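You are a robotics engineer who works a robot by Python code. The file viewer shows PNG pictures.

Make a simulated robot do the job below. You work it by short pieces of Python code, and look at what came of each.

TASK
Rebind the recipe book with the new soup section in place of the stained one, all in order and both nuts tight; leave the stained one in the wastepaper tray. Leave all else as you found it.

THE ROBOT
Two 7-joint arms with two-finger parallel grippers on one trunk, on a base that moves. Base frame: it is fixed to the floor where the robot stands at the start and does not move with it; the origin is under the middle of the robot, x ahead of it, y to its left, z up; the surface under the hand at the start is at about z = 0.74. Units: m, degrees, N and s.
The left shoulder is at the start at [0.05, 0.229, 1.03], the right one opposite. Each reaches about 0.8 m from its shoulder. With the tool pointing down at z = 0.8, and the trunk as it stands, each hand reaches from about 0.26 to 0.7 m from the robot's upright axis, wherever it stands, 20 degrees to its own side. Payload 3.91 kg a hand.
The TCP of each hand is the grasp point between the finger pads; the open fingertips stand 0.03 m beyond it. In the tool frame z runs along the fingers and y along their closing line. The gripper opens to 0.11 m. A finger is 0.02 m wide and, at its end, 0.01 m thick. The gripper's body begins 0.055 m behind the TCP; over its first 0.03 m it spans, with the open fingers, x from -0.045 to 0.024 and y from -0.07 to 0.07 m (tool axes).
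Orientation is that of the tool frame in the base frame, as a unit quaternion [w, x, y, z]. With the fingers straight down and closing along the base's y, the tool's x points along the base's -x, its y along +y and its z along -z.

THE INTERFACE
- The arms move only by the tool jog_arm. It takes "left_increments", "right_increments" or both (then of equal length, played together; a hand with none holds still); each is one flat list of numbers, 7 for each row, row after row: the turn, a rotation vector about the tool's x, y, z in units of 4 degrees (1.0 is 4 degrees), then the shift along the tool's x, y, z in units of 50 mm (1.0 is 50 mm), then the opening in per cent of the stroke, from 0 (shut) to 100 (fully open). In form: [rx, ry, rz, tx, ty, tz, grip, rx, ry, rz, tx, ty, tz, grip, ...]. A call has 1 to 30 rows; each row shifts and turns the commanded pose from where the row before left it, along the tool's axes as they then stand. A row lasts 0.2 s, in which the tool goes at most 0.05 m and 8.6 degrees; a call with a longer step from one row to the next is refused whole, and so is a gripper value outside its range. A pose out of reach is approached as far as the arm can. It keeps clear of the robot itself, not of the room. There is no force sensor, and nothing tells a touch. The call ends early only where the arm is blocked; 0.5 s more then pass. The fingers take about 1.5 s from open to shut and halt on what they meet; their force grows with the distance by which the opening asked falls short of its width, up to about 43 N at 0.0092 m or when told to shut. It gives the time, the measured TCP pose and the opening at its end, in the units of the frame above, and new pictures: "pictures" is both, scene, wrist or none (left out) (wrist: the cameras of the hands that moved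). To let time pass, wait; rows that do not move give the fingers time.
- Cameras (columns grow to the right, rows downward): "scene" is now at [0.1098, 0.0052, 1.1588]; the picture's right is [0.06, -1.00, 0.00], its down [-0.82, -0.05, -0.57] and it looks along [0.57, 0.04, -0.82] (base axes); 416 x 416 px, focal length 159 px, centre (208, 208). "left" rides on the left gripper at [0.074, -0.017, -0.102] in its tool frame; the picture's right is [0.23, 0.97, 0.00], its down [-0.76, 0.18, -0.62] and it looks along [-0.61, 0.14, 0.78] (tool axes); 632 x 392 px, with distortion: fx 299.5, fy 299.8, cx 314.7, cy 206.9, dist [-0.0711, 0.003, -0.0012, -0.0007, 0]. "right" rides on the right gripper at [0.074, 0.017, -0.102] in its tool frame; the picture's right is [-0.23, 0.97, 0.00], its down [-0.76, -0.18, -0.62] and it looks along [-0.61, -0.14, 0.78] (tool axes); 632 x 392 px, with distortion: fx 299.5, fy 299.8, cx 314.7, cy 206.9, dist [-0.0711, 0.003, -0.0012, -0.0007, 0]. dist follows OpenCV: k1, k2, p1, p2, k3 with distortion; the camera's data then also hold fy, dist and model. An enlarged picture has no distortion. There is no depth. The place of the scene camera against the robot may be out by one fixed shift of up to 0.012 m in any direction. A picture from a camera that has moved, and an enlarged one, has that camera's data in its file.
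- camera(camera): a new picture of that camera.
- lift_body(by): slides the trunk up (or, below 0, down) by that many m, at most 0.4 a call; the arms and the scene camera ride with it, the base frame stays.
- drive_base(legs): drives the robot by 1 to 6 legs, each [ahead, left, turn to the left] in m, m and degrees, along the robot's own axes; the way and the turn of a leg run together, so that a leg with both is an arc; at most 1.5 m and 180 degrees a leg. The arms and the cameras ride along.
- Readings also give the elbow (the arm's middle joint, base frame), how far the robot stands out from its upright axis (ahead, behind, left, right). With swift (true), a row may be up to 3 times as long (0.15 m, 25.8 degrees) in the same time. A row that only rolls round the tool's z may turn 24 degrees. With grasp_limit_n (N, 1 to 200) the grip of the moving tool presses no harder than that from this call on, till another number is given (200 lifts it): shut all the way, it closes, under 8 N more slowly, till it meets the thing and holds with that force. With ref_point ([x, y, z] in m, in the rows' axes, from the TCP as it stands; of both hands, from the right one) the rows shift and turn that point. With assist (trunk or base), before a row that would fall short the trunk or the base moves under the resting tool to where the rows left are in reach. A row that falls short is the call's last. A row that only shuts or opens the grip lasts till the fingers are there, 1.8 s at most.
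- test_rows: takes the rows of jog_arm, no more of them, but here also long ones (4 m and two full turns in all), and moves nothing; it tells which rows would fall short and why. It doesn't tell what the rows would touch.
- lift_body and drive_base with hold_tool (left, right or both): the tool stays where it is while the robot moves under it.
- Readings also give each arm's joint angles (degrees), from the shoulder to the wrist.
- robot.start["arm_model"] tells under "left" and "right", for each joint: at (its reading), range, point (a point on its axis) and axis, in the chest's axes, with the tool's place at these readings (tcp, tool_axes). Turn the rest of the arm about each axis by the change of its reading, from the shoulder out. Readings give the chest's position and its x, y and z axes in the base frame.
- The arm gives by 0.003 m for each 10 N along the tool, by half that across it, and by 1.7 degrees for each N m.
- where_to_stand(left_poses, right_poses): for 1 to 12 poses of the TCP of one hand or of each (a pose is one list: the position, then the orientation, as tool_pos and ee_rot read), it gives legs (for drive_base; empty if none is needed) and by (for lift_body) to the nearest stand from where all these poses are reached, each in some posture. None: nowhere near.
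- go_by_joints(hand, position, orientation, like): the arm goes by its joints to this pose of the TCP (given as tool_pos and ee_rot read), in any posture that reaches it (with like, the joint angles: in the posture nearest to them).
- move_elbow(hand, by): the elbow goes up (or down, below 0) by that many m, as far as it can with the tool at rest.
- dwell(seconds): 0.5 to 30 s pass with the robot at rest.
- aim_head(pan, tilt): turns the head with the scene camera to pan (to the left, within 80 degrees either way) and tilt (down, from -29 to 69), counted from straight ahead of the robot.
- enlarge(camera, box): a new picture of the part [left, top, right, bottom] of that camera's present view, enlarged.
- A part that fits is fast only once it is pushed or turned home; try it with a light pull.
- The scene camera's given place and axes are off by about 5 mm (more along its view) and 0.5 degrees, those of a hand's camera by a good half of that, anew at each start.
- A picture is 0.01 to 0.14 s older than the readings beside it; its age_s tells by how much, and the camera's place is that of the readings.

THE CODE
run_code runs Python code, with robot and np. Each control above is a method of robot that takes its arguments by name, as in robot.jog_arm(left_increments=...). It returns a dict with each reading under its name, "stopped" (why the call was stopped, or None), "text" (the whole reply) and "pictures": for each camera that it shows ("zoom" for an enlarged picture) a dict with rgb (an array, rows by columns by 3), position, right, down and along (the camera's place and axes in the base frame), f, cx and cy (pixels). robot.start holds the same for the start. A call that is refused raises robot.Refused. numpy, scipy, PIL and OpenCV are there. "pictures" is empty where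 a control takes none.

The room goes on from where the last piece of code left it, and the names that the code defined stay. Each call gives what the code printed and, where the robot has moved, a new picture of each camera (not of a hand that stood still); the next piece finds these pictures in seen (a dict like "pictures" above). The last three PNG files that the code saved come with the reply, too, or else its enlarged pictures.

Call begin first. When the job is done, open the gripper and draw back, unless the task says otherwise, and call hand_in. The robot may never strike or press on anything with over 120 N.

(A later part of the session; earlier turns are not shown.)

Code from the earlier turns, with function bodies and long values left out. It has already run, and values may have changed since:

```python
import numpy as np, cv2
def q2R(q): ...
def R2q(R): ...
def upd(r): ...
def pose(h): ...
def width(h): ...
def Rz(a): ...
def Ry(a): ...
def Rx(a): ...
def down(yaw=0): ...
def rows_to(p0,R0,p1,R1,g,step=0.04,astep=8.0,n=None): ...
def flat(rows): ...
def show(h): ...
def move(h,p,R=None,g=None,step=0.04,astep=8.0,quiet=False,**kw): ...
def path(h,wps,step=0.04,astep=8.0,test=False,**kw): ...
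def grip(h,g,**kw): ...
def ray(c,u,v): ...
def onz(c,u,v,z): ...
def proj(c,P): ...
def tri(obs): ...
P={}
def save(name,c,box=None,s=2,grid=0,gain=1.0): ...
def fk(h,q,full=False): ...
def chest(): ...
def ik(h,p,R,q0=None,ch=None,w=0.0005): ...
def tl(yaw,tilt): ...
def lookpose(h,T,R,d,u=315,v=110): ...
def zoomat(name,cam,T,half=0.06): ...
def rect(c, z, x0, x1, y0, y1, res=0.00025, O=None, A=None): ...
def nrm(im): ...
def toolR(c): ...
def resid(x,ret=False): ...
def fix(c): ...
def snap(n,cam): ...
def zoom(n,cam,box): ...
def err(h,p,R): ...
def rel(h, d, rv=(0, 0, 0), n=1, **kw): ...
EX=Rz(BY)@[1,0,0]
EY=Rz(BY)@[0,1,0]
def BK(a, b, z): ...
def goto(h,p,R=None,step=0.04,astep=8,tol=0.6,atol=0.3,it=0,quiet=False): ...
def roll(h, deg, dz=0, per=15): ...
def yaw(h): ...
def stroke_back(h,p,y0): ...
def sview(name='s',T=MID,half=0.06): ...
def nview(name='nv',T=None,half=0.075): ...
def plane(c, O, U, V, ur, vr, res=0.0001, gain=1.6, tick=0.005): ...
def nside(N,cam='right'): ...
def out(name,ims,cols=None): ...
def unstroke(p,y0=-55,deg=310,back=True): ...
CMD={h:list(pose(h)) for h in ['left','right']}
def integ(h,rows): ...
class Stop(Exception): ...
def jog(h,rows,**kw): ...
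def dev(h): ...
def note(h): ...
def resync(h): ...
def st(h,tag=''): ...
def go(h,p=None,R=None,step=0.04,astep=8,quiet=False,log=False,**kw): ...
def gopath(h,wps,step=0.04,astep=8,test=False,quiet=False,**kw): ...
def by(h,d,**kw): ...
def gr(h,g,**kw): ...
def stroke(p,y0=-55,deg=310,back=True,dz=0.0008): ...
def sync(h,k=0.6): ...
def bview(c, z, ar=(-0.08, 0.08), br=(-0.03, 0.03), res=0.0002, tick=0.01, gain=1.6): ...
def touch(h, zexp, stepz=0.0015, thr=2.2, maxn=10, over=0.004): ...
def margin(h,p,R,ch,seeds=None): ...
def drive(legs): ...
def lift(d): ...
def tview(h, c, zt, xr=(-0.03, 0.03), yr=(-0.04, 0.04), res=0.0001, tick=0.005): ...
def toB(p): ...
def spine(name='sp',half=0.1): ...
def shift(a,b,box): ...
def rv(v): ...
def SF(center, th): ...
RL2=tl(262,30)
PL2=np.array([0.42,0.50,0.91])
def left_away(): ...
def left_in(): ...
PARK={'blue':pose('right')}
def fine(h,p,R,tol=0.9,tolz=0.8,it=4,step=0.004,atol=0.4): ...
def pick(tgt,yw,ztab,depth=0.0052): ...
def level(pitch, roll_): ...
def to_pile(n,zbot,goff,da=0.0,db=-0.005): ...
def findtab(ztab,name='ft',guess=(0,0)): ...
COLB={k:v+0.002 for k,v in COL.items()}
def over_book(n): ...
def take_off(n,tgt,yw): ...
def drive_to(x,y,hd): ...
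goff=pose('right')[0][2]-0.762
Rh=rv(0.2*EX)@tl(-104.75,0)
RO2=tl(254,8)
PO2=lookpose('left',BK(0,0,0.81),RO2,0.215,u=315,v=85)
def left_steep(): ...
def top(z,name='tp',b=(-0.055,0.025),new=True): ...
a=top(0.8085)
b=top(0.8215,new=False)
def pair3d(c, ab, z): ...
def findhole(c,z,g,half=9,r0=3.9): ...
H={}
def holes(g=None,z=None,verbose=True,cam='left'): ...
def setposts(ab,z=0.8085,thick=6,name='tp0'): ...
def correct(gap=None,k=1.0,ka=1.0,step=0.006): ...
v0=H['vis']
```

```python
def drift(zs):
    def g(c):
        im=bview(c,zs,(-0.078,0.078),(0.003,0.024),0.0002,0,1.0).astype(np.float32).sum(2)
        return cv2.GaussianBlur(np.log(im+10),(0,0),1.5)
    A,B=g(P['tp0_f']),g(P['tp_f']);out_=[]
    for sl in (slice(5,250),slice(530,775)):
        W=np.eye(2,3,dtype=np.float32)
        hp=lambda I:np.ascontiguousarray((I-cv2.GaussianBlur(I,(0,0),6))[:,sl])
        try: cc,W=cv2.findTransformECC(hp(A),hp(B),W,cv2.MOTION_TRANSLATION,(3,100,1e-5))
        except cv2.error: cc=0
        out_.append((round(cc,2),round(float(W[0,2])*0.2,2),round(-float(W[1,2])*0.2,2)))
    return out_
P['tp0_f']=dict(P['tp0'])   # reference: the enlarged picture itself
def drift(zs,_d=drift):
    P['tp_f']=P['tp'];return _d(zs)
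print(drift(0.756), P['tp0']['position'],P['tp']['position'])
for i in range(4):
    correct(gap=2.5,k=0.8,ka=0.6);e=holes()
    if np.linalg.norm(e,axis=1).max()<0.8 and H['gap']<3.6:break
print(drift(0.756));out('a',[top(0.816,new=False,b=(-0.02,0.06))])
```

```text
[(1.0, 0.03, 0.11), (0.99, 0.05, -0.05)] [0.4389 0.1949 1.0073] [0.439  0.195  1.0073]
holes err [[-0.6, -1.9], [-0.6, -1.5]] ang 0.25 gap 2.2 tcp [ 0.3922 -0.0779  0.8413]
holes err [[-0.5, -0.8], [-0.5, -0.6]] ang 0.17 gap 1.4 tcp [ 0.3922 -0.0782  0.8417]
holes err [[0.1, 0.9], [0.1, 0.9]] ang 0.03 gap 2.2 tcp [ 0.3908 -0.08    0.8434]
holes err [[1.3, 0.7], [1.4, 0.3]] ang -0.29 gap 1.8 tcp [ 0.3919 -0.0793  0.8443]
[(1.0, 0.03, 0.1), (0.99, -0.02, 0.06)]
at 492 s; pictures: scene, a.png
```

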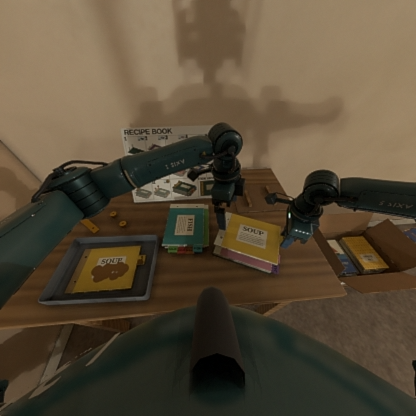

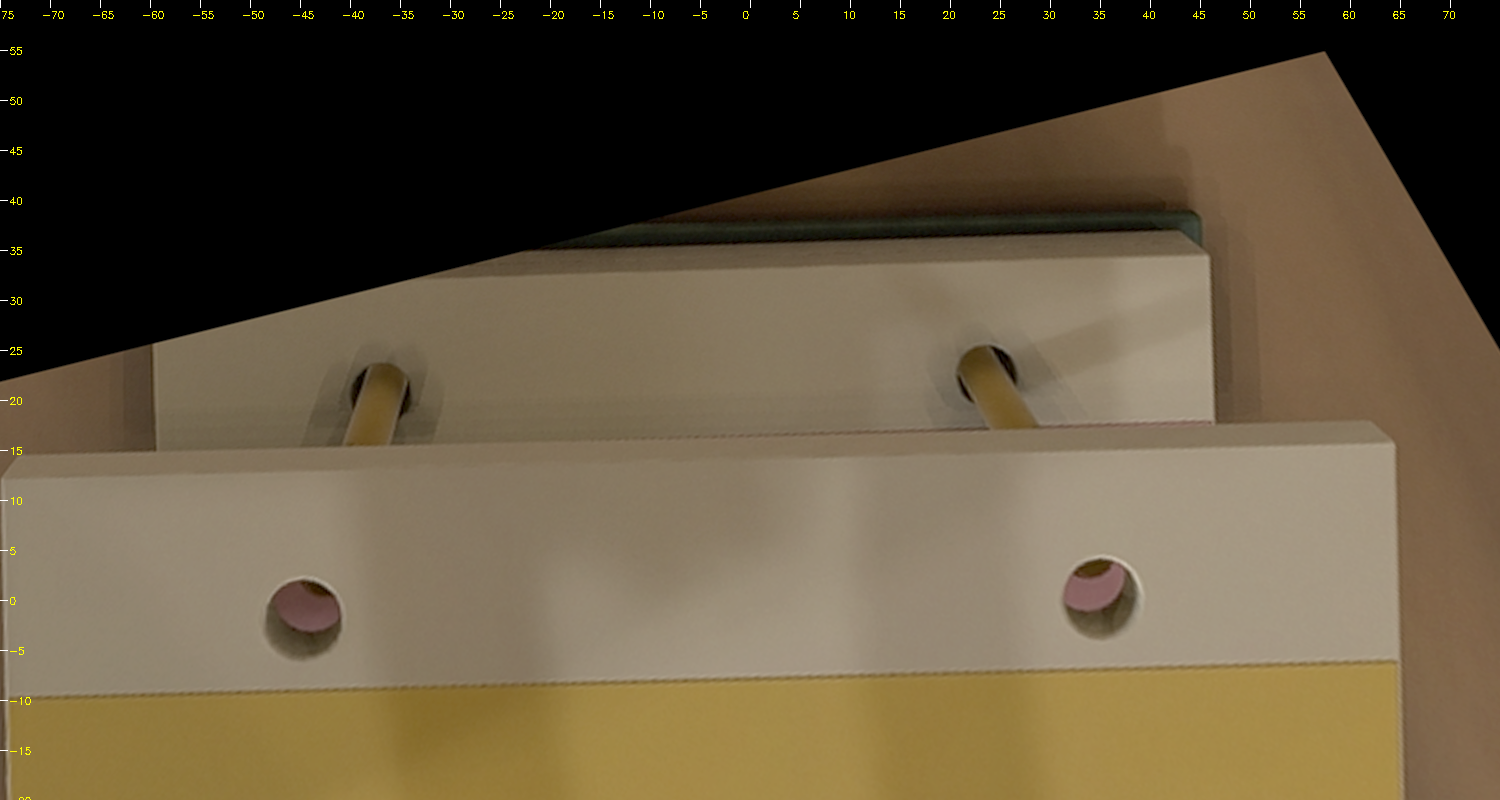

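```python
correct(gap=-2.5,k=0.5,ka=0.3,step=0.002);holes();st('right')
out('a',[top(H['z']/1000,new=False,b=(-0.015,0.03))])
```

```text
holes err [[0.7, 0.1], [0.8, -0.2]] ang -0.24 gap -1.4 tcp [ 0.3916 -0.0781  0.8393]
 r [ 0.3916 -0.0781  0.8393] dev [-1.69  0.14  0.44 -0.11  0.23  0.26] w 0.0304 j [86.1, 58.7, -102.7, 118.3, -99.4, 76.9, -8.8]
at 493 s; pictures: scene, right, a.png
```

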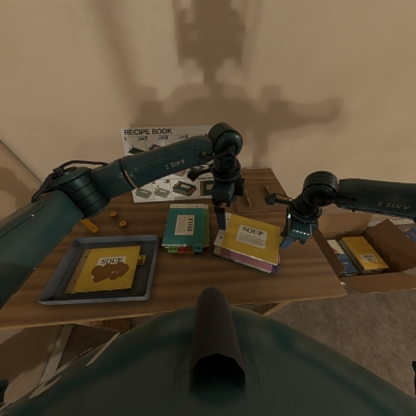

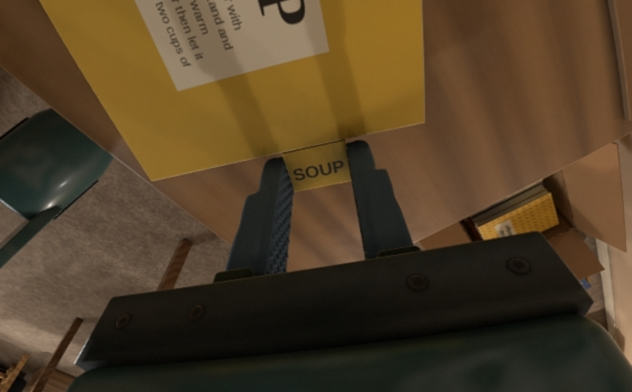

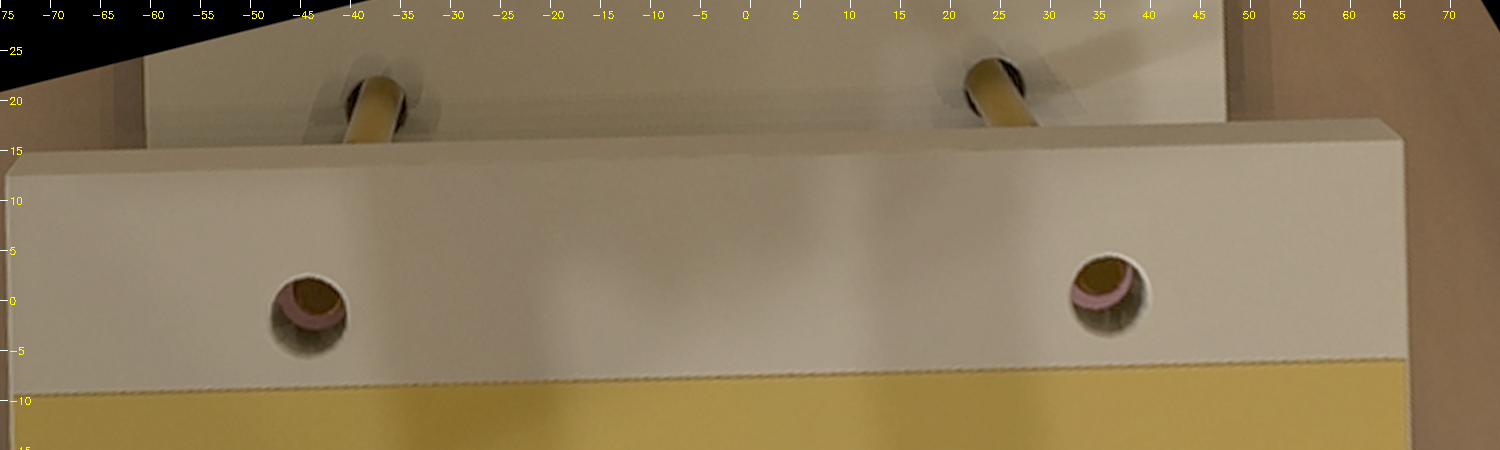

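```python
by('right',[0,0,-0.006],step=0.002);holes();a=top(H['z']/1000,new=False,b=(-0.015,0.025))
by('right',[0,0,-0.012],step=0.002);z=H['z']/1000-0.012;b=top(z,b=(-0.02,0.025))
out('a',[a,b],cols=1)
```

```text
r [ 0.3914 -0.0781  0.8331] dev [-1.89  0.14  0.24 -0.11  0.23  0.26] w 0.0304 j [85.4, 58.5, -103.0, 117.9, -100.1, 76.3, -8.6]
holes err [[0.5, -0.5], [0.5, -0.8]] ang -0.20 gap -7.2 tcp [ 0.3914 -0.0781  0.8331]
 r [ 0.3935 -0.0784  0.8209] dev [ 0.21 -0.16  0.04 -0.11  0.23  0.26] w 0.0304 j [83.8, 57.7, -104.1, 116.6, -101.8, 74.3, -8.6]
at 496 s; pictures: scene, right, a.png
```

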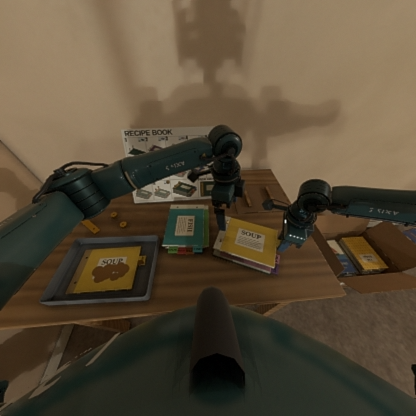

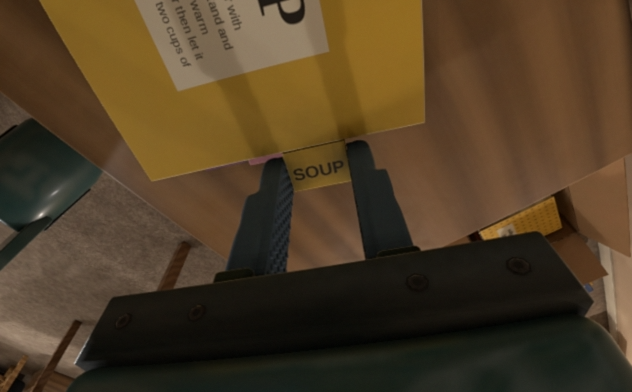

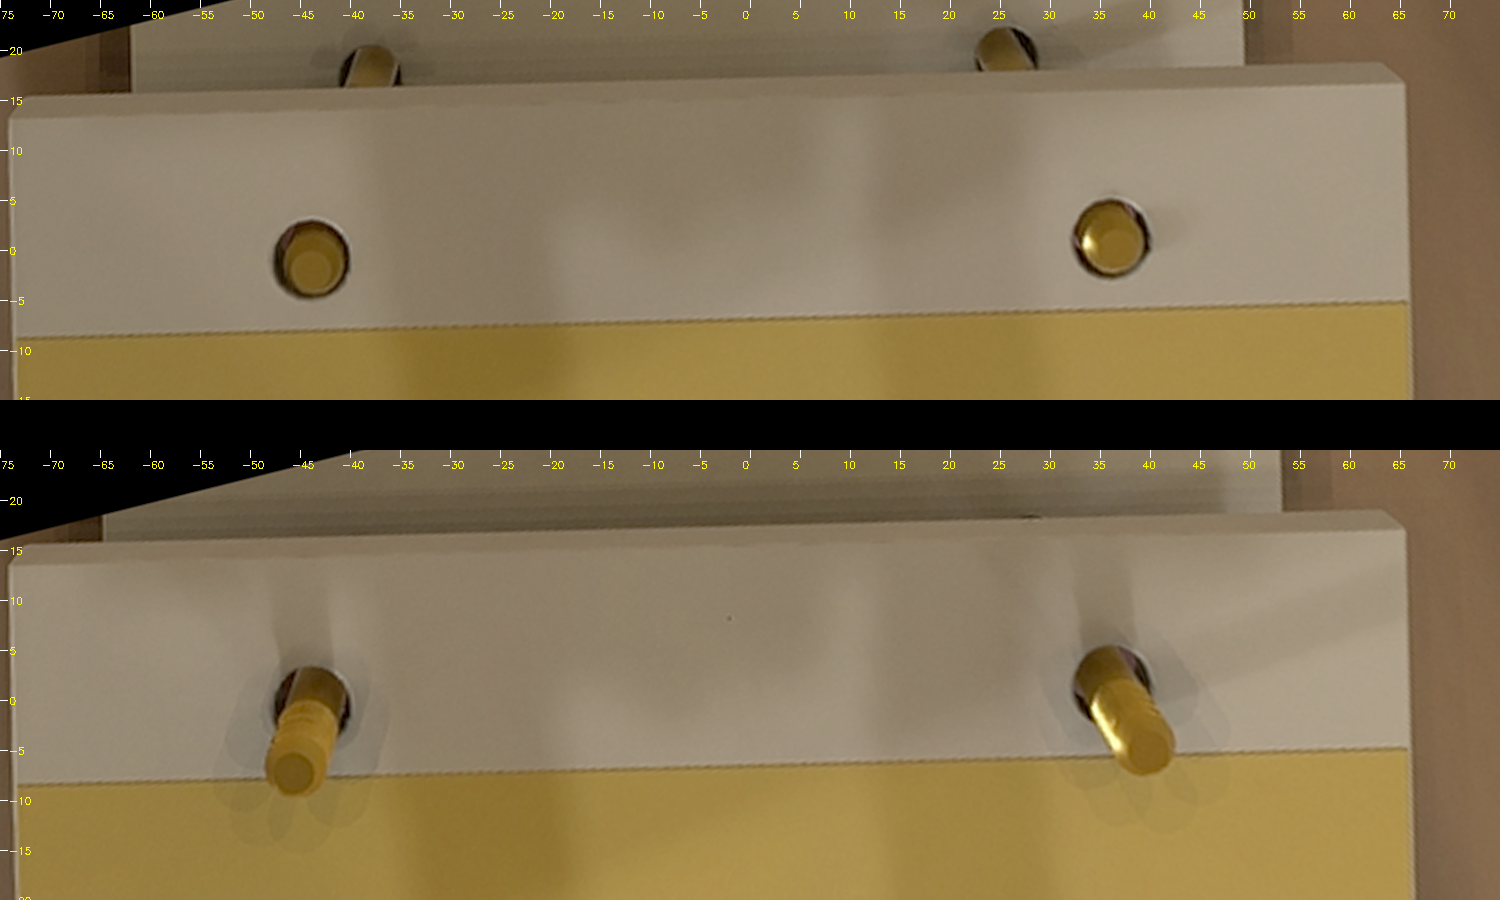

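```python
def seat(zbot,goff):
    zc=zbot+goff
    go('right',[*CMD['right'][0][:2],zc+0.003-dev('right')[2]/1000*0.5],step=0.0025)
    touch('right',zc+0.0005,thr=1.0,over=0.0015,stepz=0.0012)
    gr('right',38)
    by('right',[0,0,0.012],step=0.006,quiet=True)
    v=top(zbot+0.006,b=(-0.03,0.025));out('a',[v])
    go('right',[*CMD['right'][0][:2],0.87],quiet=True);sync('right')
seat(0.756,goff)
```

```text
r [ 0.3914 -0.0784  0.7912] dev [-1.89 -0.16  1.82 -0.11  0.23  0.26] w 0.0304 j [80.1, 56.4, -105.5, 114.3, -105.3, 71.0, -8.3]
touch [(0.7911, 2.9), (0.7895, 2.5), (0.7884, 2.6), (0.7883, 3.7)]
at 503 s; pictures: scene, right, a.png
```

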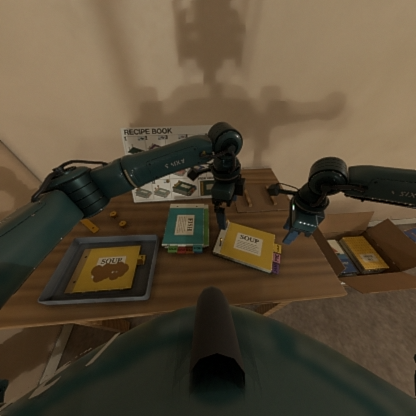

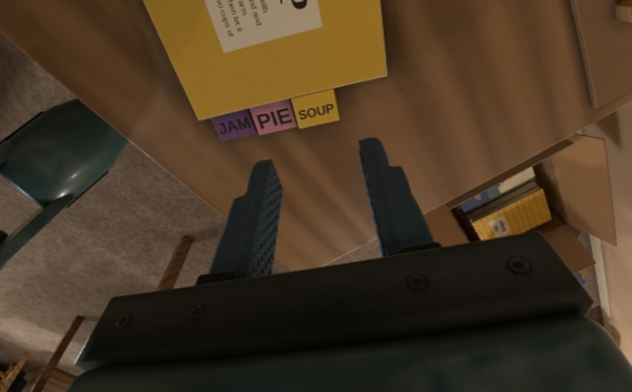

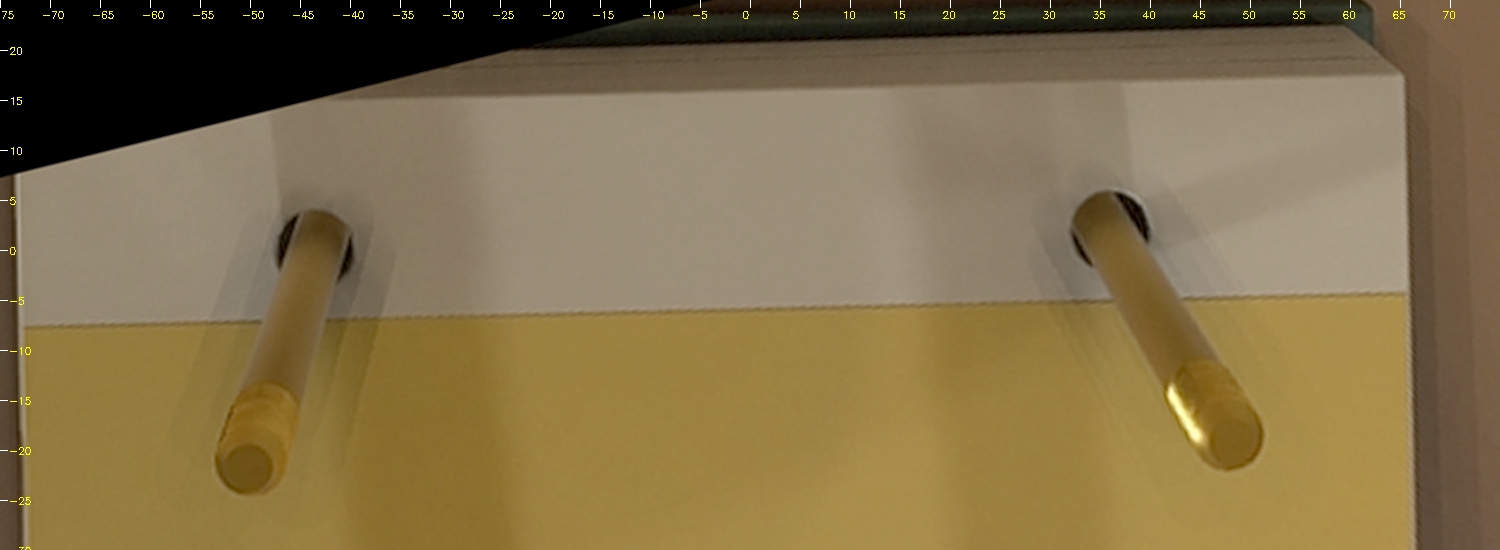

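```python
ZP={'teal':0.772,'green':0.766,'red':0.760,'orange':0.754,'blue':0.745}
def left_off(): gopath('left',[(PO2+[0,0.14,0.03],RO2),(PL2,RL2)],step=0.045,quiet=True);sync('left')
def left_steep(): gopath('left',[(PO2+[0,0.14,0.03],RO2),(PO2,RO2)],step=0.04,quiet=True);sync('left');upd(robot.dwell(seconds=0.5))
def over_pile(n):
    p=PARK[n][0];Rk=tl(-175,0)
    gopath('right',[([p[0],p[1],0.87],Rk)],step=0.035,quiet=True);sync('right')
    go('right',[p[0],p[1],ZP[n]+0.046],step=0.02);sync('right')
left_off();over_pile('teal')
tgt,yw,vis=findtab(ZP['teal']);out('b',[vis]);print(PARK['teal'][0])
```

```text
r [0.3662 0.1982 0.8158] dev [ 0.3   3.3  -2.2   0.11  0.07 -0.01] w 0.0419 j [81.3, 8.5, -100.5, 95.0, -99.5, 79.0, 88.5]
tip -11.9 yc 3.8 w 31.1 edge 12.7 ang 0.51 n 25 [0.3648 0.195  0.772 ] -174.68
[0.3659 0.1949 0.7982]
at 509 s; pictures: scene, right, left, b.png
```

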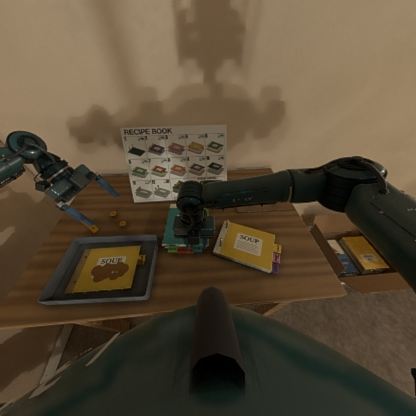

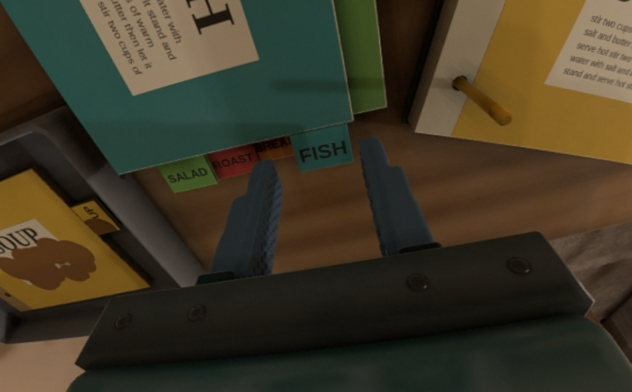

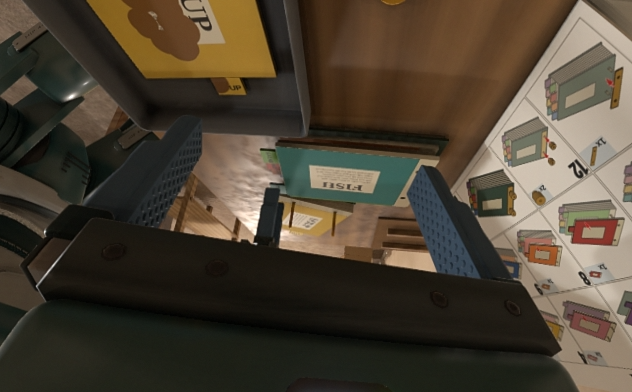

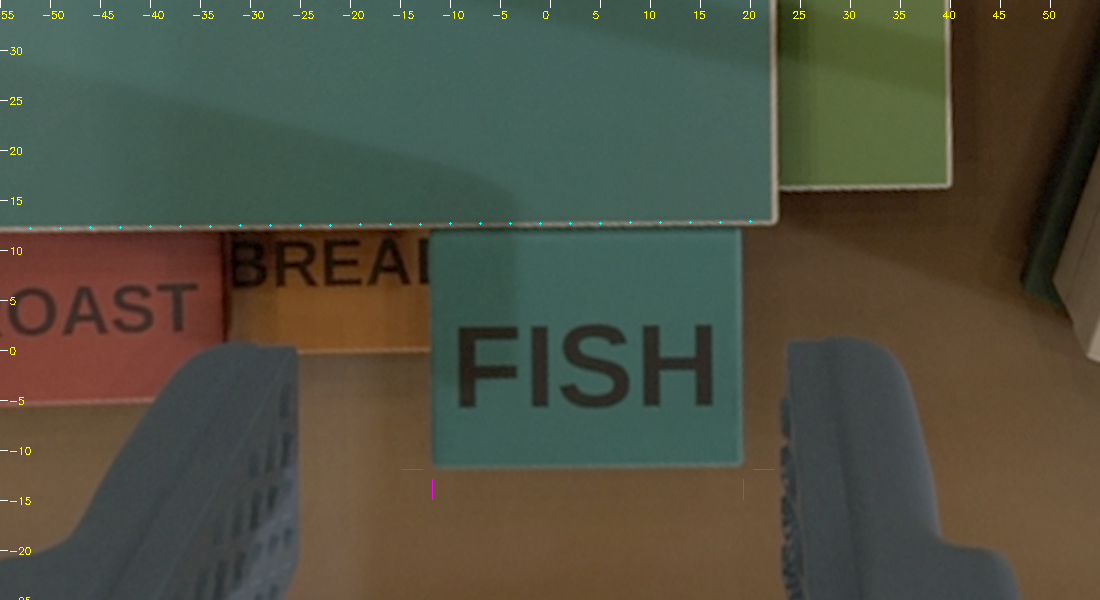

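```python
def findhole(c,z,g,half=9,r0=3.9):
    res=0.0001;ar=((g[0]-half)/1000,(g[0]+half)/1000);br=((g[1]-half)/1000,(g[1]+half)/1000)
    im=bview(c,z,ar,br,res,0,1.0);f=cv2.GaussianBlur(im.astype(np.float32),(0,0),1.2);f=np.log(f+8)
    th=np.linspace(0,2*np.pi,72,endpoint=False);N=f.shape[0];best=(-1,);mg=r0*10+4
    def sc(cx,cy,r):
        ring=lambda rr:cv2.remap(f,(cx[:,None]+rr*np.cos(th)).astype(np.float32),(cy[:,None]+rr*np.sin(th)).astype(np.float32),cv2.INTER_LINEAR)
        return np.sqrt(np.linalg.norm(ring(r+1.7)-ring(r-1.7),axis=2)).mean(1)
    for stp,rs in ((2,(r0*10,)),(0.5,(r0*10-1,r0*10,r0*10+1))):
        xs=np.arange(mg,N-mg,1.5)
        X,Y=np.meshgrid(xs,xs) if stp==2 else np.meshgrid(best[1]+np.arange(-3,3.1,.5),best[2]+np.arange(-3,3.1,.5))
        X=X.ravel();Y=Y.ravel();best=(-1,)
        for r in rs:
            s=sc(X,Y,r);k=np.argmax(s)
            if s[k]>best[0]:best=(s[k],X[k],Y[k],r)
    s_=360/N
    vis=cv2.resize(bview(c,z,ar,br,res,0,1.6),(360,360),interpolation=cv2.INTER_CUBIC)
    for t in th[::6]: cv2.circle(vis,(int(s_*(best[1]+.5+best[3]*np.cos(t))),int(s_*(best[2]+.5+best[3]*np.sin(t)))),1,(0,255,255),-1)
    return (g[0]-half+best[1]*0.1,g[1]+half-best[2]*0.1),vis
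PG=[(-43.3,-1.0),(36.3,0.8)]
def bring(n,tgt,yw,lev=(0.2,0),thick=6):
    pick(tgt,yw,ZP[n]);goff=pose('right')[0][2]-(ZP[n]-0.005);H['goff']=goff
    go('right',CMD['right'][0]+[0,0,0.012],level(*lev),step=0.002,quiet=True)
    go('right',[*CMD['right'][0][:2],0.868],step=0.01,quiet=True)
    Rh=Rz(-104.8-yw)@CMD['right'][1]
    gopath('right',[(BK(COLB[n],-0.187-0.035,0.868),Rh)],step=0.02,astep=5,quiet=True);sync('right')
    go('right',BK(COLB[n],-0.187-0.035,0.8165+goff),step=0.008);sync('right')
    left_steep();survey(thick)
def survey(thick=6):
    c=zoomat('tp0','left',BK(0,-0.012,0.812),0.09);P['tp0_f']=c
    a,va=findhole(c,0.8085,PG[0],half=6,r0=1.9);b,vb=findhole(c,0.8085,PG[1],half=6,r0=1.9)
    setposts([a,b],thick=thick)
    holes([(-43,-36),(37,-34)],0.8215+(thick-6)/1000);out('a',[va,vb,H['vis'][:,:360],H['vis'][:,360:]])
bring('teal',tgt,yw,lev=(0.4,0.2))
```

```text
fine [0.3646 0.1944 0.8061] [ 0.2  0.6 -0.1] [-0.24  0.22  0.05] 2
fine [0.3657 0.1955 0.7963] [-0.9 -0.5  0.5] [ 0.23 -0.1   0.05] 1
 r [0.3658 0.1955 0.7963] dev [ 1.    0.47 -0.5  -0.12  0.11 -0.05] w 0.03 j [79.5, 8.3, -102.0, 93.9, -101.4, 77.6, 87.8]
 r [ 0.4179 -0.1222  0.8462] dev [ 0.04  0.02  0.4   0.13 -0.09  0.04] w 0.03 j [86.9, 63.4, -102.1, 112.8, -96.9, 76.6, -19.9]
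posts [[-43.2, -1.6], [36.7, 2.6]] 803.4
holes err [[-1.4, 33.7], [-1.4, 34.7]] ang 0.71 gap 14.2 tcp [ 0.4181 -0.122   0.846 ]
at 524 s; pictures: scene, right, left, a.png
```

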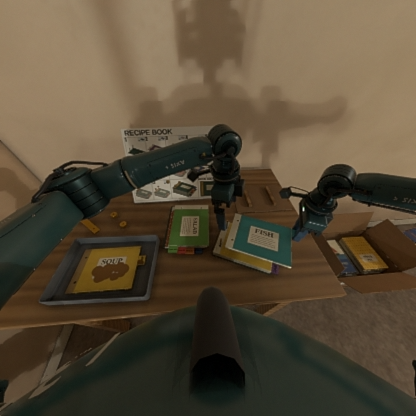

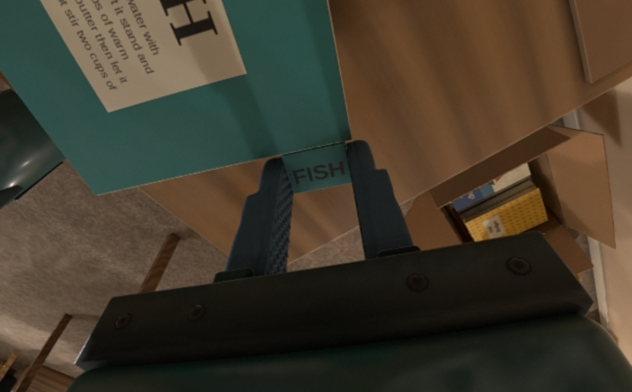

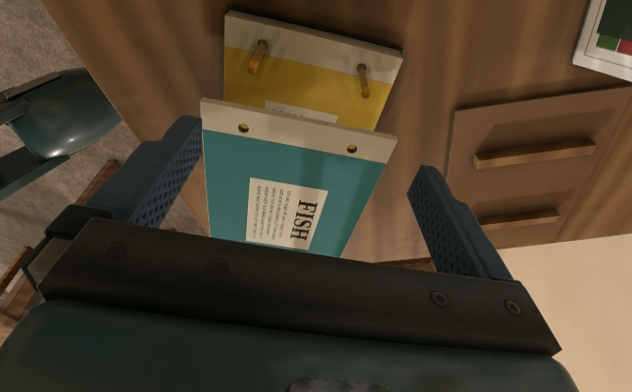

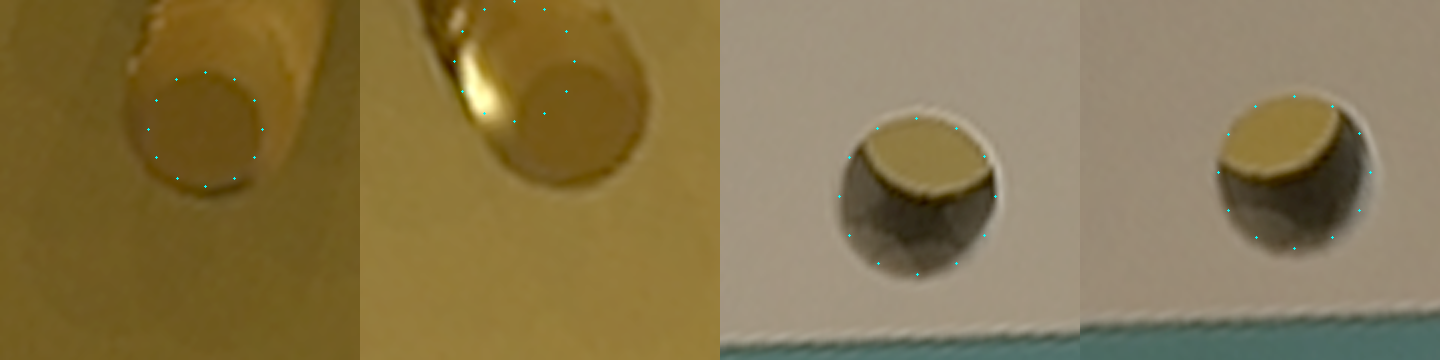

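```python
def pxposts(p1,p2,thick=6):
    ab=[(PG[0][0]+(p1[0]-180)/30,PG[0][1]+(180-p1[1])/30),(PG[1][0]+(p2[0]-540)/30,PG[1][1]+(180-p2[1])/30)]
    setposts(ab,thick=thick);holes()
def align(tol=1.2,n=8):
    correct(gap=4.5);holes()
    for i in range(n):
        if np.linalg.norm(H['e'],axis=1).max()<tol and H['gap']<3.8: return True
        correct(gap=(2.5+H['gap'])/2 if H['gap']<3.5 else 2.5,k=0.6,ka=0.4);holes()
    return np.linalg.norm(H['e'],axis=1).max()<tol
def enter():
    correct(gap=-3,k=0.4,ka=0.2,step=0.002);holes()
    out('a',[top(H['z']/1000,new=False,b=(-0.012,0.022))])
pxposts((205,129),(578,121))
if align(): enter()
```

```text
posts [[-42.4, 0.8], [37.5, 2.8]] 808.6
holes err [[-0.6, 36.1], [-0.6, 35.1]] ang -0.75 gap 8.8 tcp [ 0.4181 -0.122   0.846 ]
holes err [[1.3, 0.9], [1.3, 0.7]] ang -0.16 gap 5.8 tcp [ 0.4248 -0.088   0.8421]
holes err [[1.2, 0.6], [1.2, 0.4]] ang -0.11 gap 3.7 tcp [ 0.4237 -0.0877  0.8391]
holes err [[0.8, 0.8], [0.8, 0.6]] ang -0.13 gap 1.6 tcp [ 0.424  -0.0873  0.839 ]
holes err [[-1.2, -1.4], [-1.2, -1.2]] ang 0.10 gap -0.9 tcp [ 0.4261 -0.0865  0.8343]
at 528 s; pictures: scene, right, a.png
```

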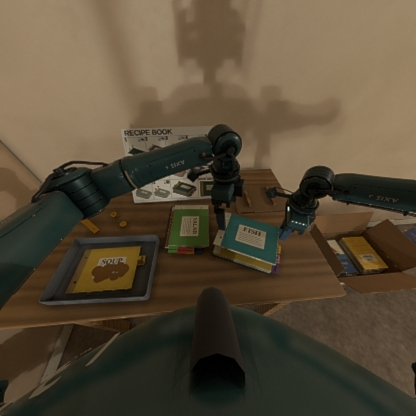

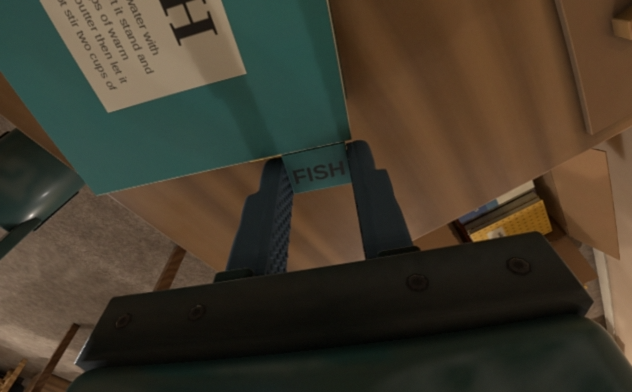

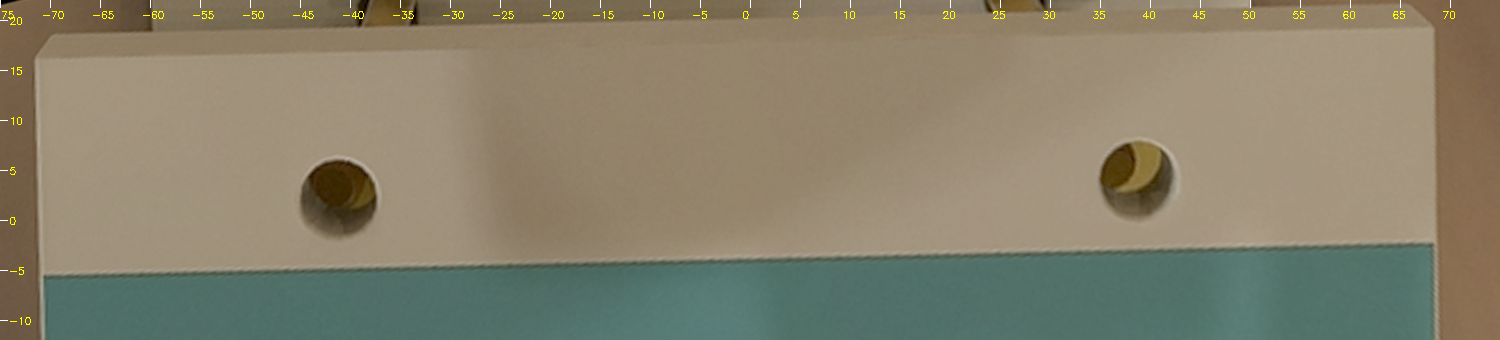

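```python
correct(gap=H['gap']-3,k=0.6,ka=0.2,step=0.001);holes();a=top(H['z']/1000,new=False,b=(-0.012,0.022))
if H['gap']<-2.5:
    by('right',[0,0,-0.005],step=0.0015);holes()
out('a',[a,top(H['z']/1000,new=False,b=(-0.012,0.022))],cols=1)
```

```text
holes err [[0.4, 0.4], [0.4, 0.1]] ang -0.23 gap -5.2 tcp [ 0.4258 -0.0882  0.8294]
 r [ 0.4255 -0.0879  0.8264] dev [ 0.1   0.03  1.83 -0.07  0.31  0.06] w 0.0299 j [84.0, 56.4, -102.1, 109.8, -98.7, 75.0, -14.6]
holes err [[0.2, 0.3], [0.2, 0.1]] ang -0.11 gap -9.0 tcp [ 0.4255 -0.0879  0.8264]
at 530 s; pictures: scene, right, a.png
```

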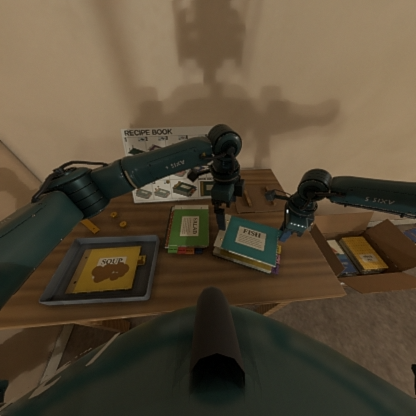

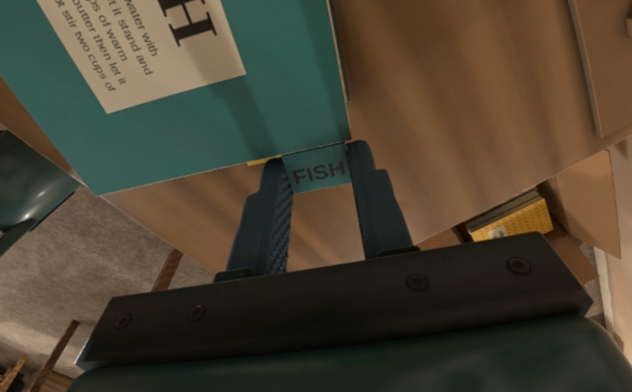

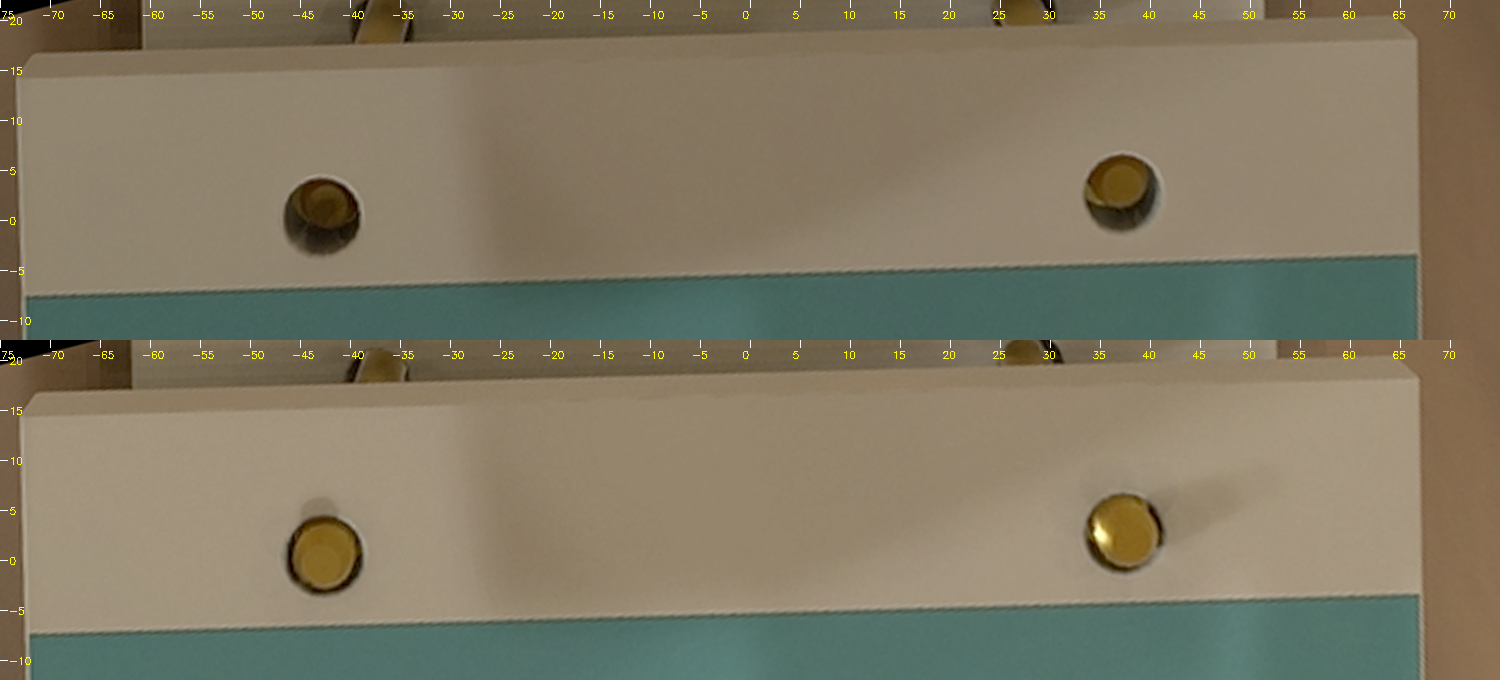

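```python
seat(0.762,H['goff'])
left_off();over_pile('green')
tgt,yw,vis=findtab(ZP['green']);out('b',[vis]);print(PARK['green'][0])
```

```text
r [ 0.425  -0.0875  0.7948] dev [-0.4   0.43  1.41 -0.07  0.31  0.06] w 0.0299 j [83.1, 55.0, -105.9, 107.8, -100.4, 70.8, -14.4]
touch [(0.7948, 2.6), (0.793, 2.0)]
 r [0.3584 0.2824 0.8127] dev [-0.8  -0.7   0.7  -0.05  0.04  0.02] w 0.042 j [80.5, -7.6, -100.3, 78.0, -97.4, 79.4, 87.1]
tip -10.5 yc 4.6 w 31.1 edge 14.2 ang 0.58 n 23 [0.3586 0.2784 0.766 ] -174.37
[0.3592 0.2831 0.7918]
at 543 s; pictures: scene, right, left, a.png, b.png
```

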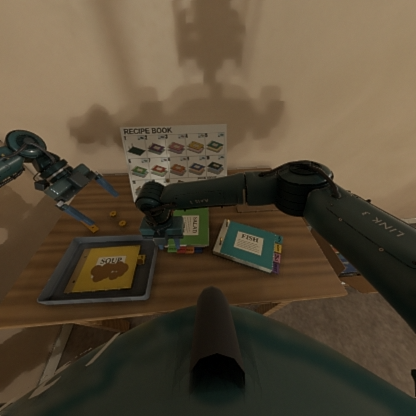

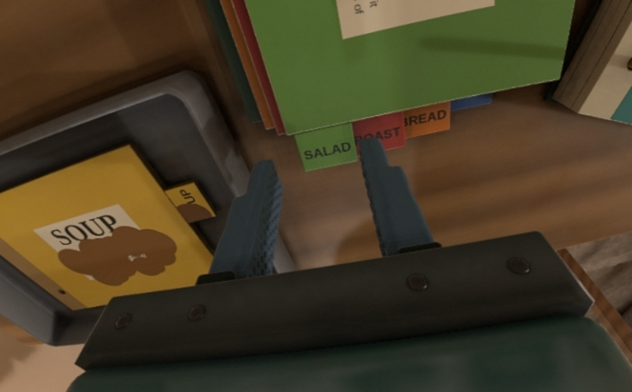

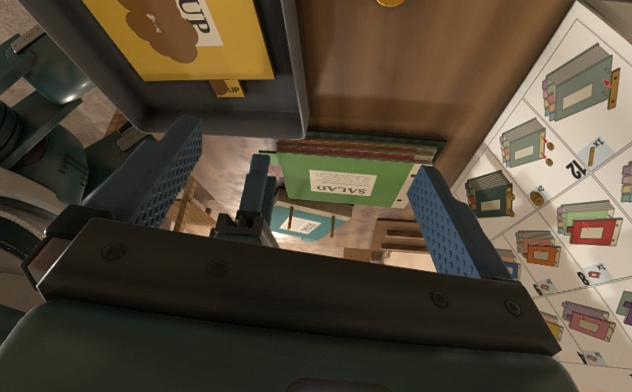

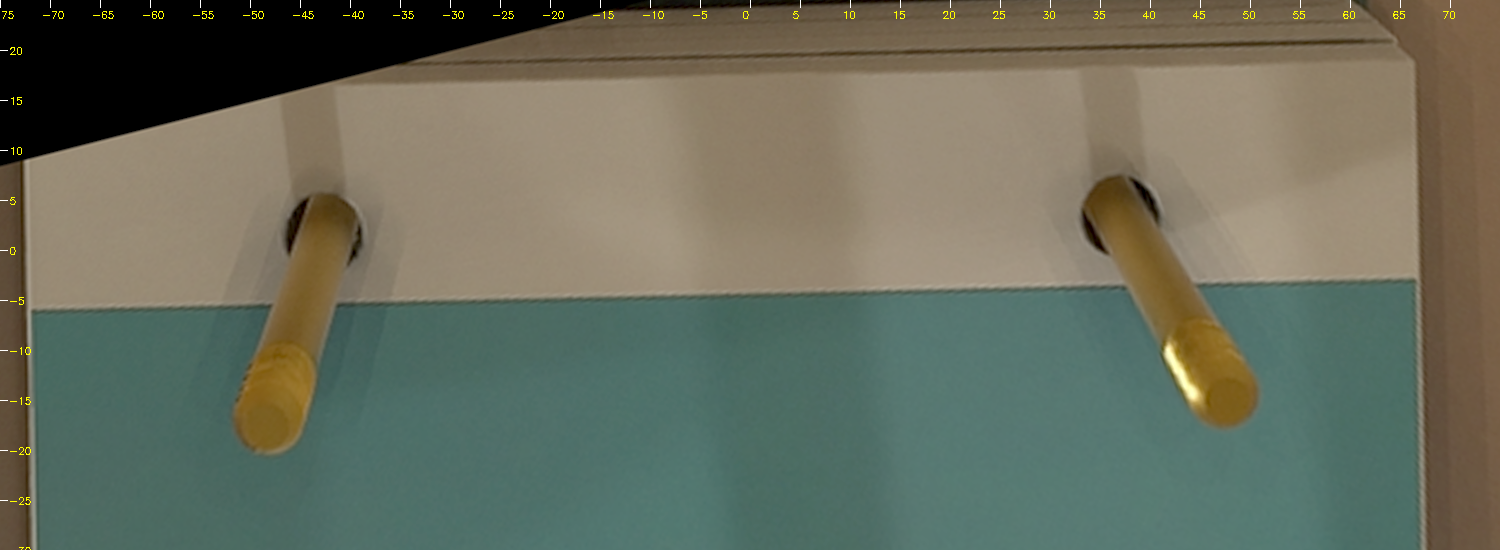

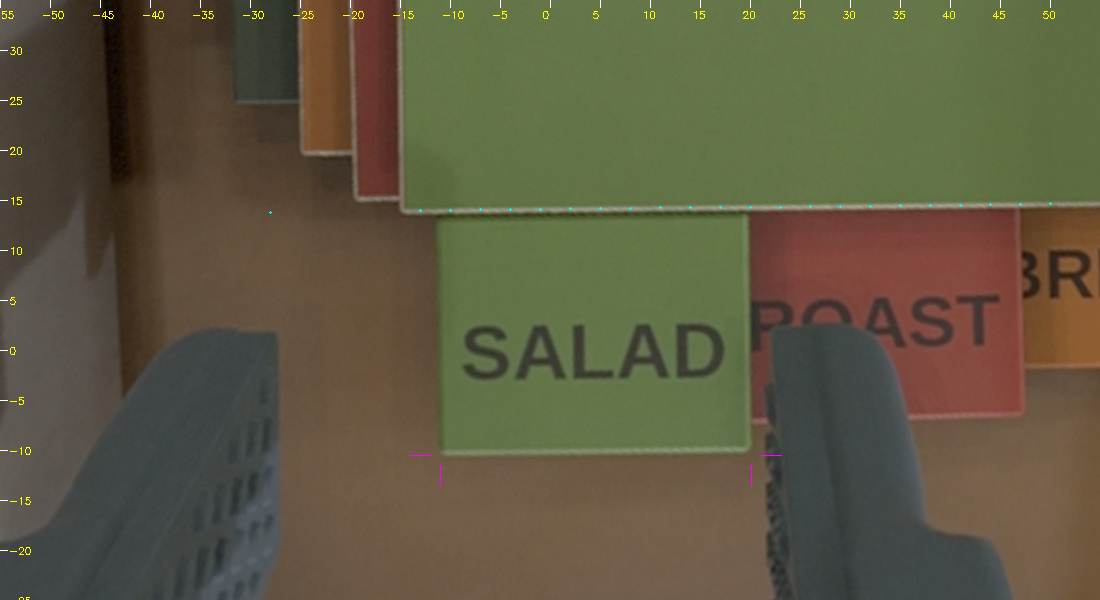

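```python
PG=[(-42.5,0.7),(37.5,2.8)]
bring('green',tgt,yw,lev=(0.2,-0.2))
```

```text
fine [0.3579 0.2781 0.7999] [0.7 0.3 0.1] [ 0.36 -0.33  0.01] 3
fine [0.3582 0.2788 0.7924] [ 0.4 -0.4 -1.6] [ 0.23  0.01 -0.33] 1
 r [0.3582 0.2784 0.7914] dev [-0.39 -0.05  0.6   0.   -0.    0.33] w 0.0301 j [78.6, -7.1, -102.1, 77.8, -99.1, 77.4, 86.2]
 r [ 0.3204 -0.0928  0.8448] dev [ 0.49  0.96 -2.1  -0.09 -0.16 -0.05] w 0.03 j [88.8, 67.9, -108.2, 134.0, -104.3, 76.4, -2.2]
posts [[-42.7, -0.1], [37.3, 1.8]] 807.7
holes err [[-1.5, 29.3], [-1.5, 31.6]] ang 1.65 gap 10.3 tcp [ 0.3203 -0.0929  0.8445]
at 560 s; pictures: scene, right, left, a.png
```

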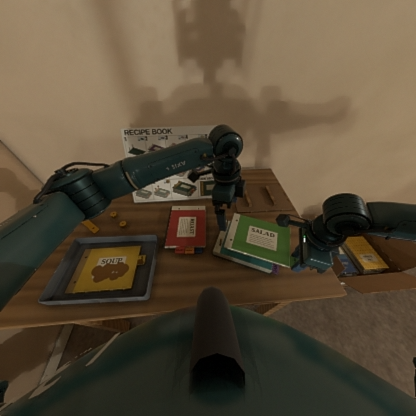

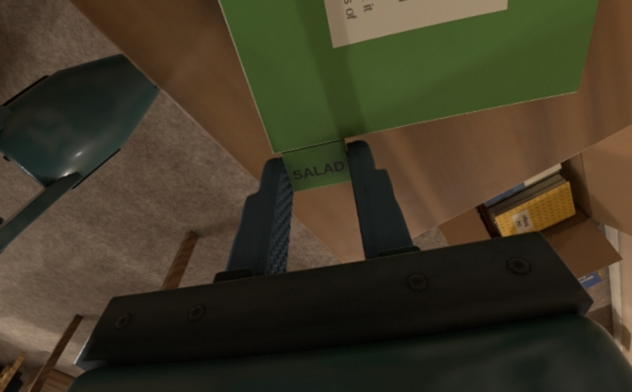

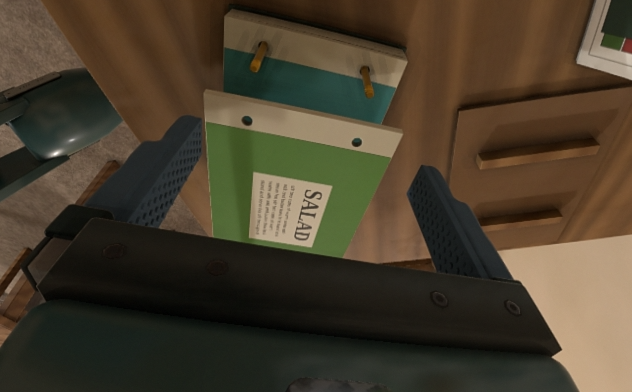

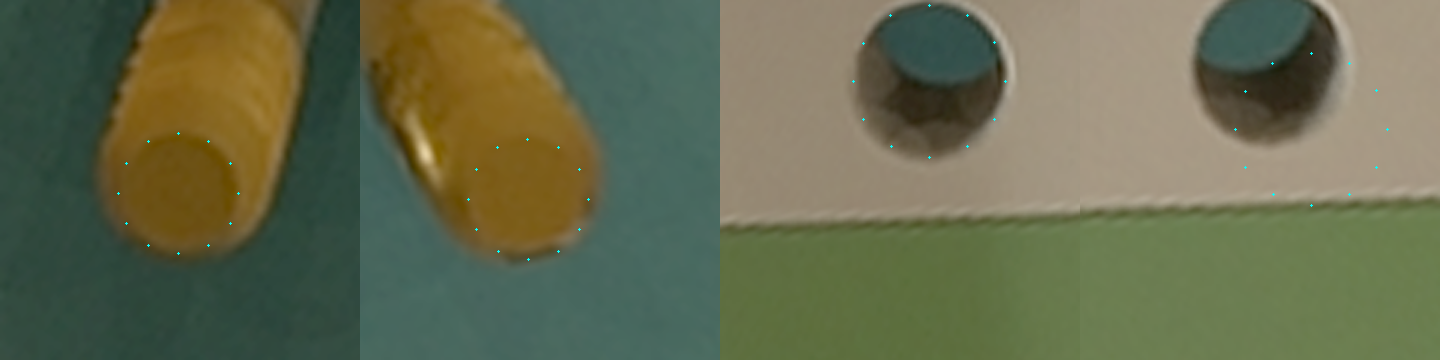

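```python
holes([(-41.5,-31),(37.4,-28.5)],0.8215);out('a',[H['vis']])
```

```text
holes err [[-0.8, 32.3], [-0.8, 31.5]] ang -0.59 gap 5.5 tcp [ 0.3203 -0.0929  0.8445]
at 560 s; pictures: a.png
```

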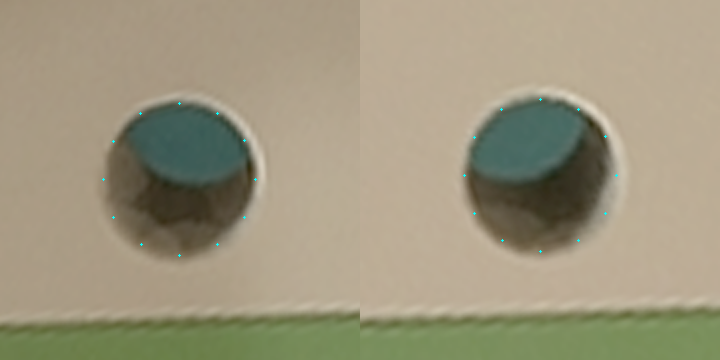

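```python
def enter():
    correct(gap=-2.5,k=0.4,ka=0.2,step=0.002);holes();a=top(H['z']/1000,new=False,b=(-0.012,0.022))
    for i in range(3):
        if H['gap']<-3: break
        if np.linalg.norm(H['e'],axis=1).max()>2.0 or H['gap']>0:
            correct(gap=None,k=0.6,ka=0.2,step=0.001)
        else: correct(gap=H['gap']-2.5,k=0.5,ka=0.2,step=0.001)
        holes()
    if H['gap']<-2.5:
        by('right',[0,0,(-7.5-H['gap'])/1000],step=0.0015,quiet=True);holes()
    out('a',[a,top(H['z']/1000,new=False,b=(-0.012,0.022))],cols=1)
if align(): enter()
```

```text
holes err [[1.4, 0.5], [1.4, -0.4]] ang -0.67 gap 4.8 tcp [ 0.3273 -0.0632  0.844 ]
holes err [[-0.1, 0.1], [-0.0, -0.3]] ang -0.25 gap 2.8 tcp [ 0.3271 -0.0613  0.8429]
holes err [[0.9, 0.4], [0.9, 0.4]] ang -0.01 gap -2.9 tcp [ 0.3262 -0.0623  0.8341]
holes err [[0.2, -0.2], [0.2, -0.3]] ang -0.06 gap -4.2 tcp [ 0.3273 -0.0601  0.8347]
holes err [[0.4, 0.4], [0.4, 0.2]] ang -0.13 gap -7.7 tcp [ 0.3267 -0.0624  0.8306]
at 565 s; pictures: scene, right, a.png
```

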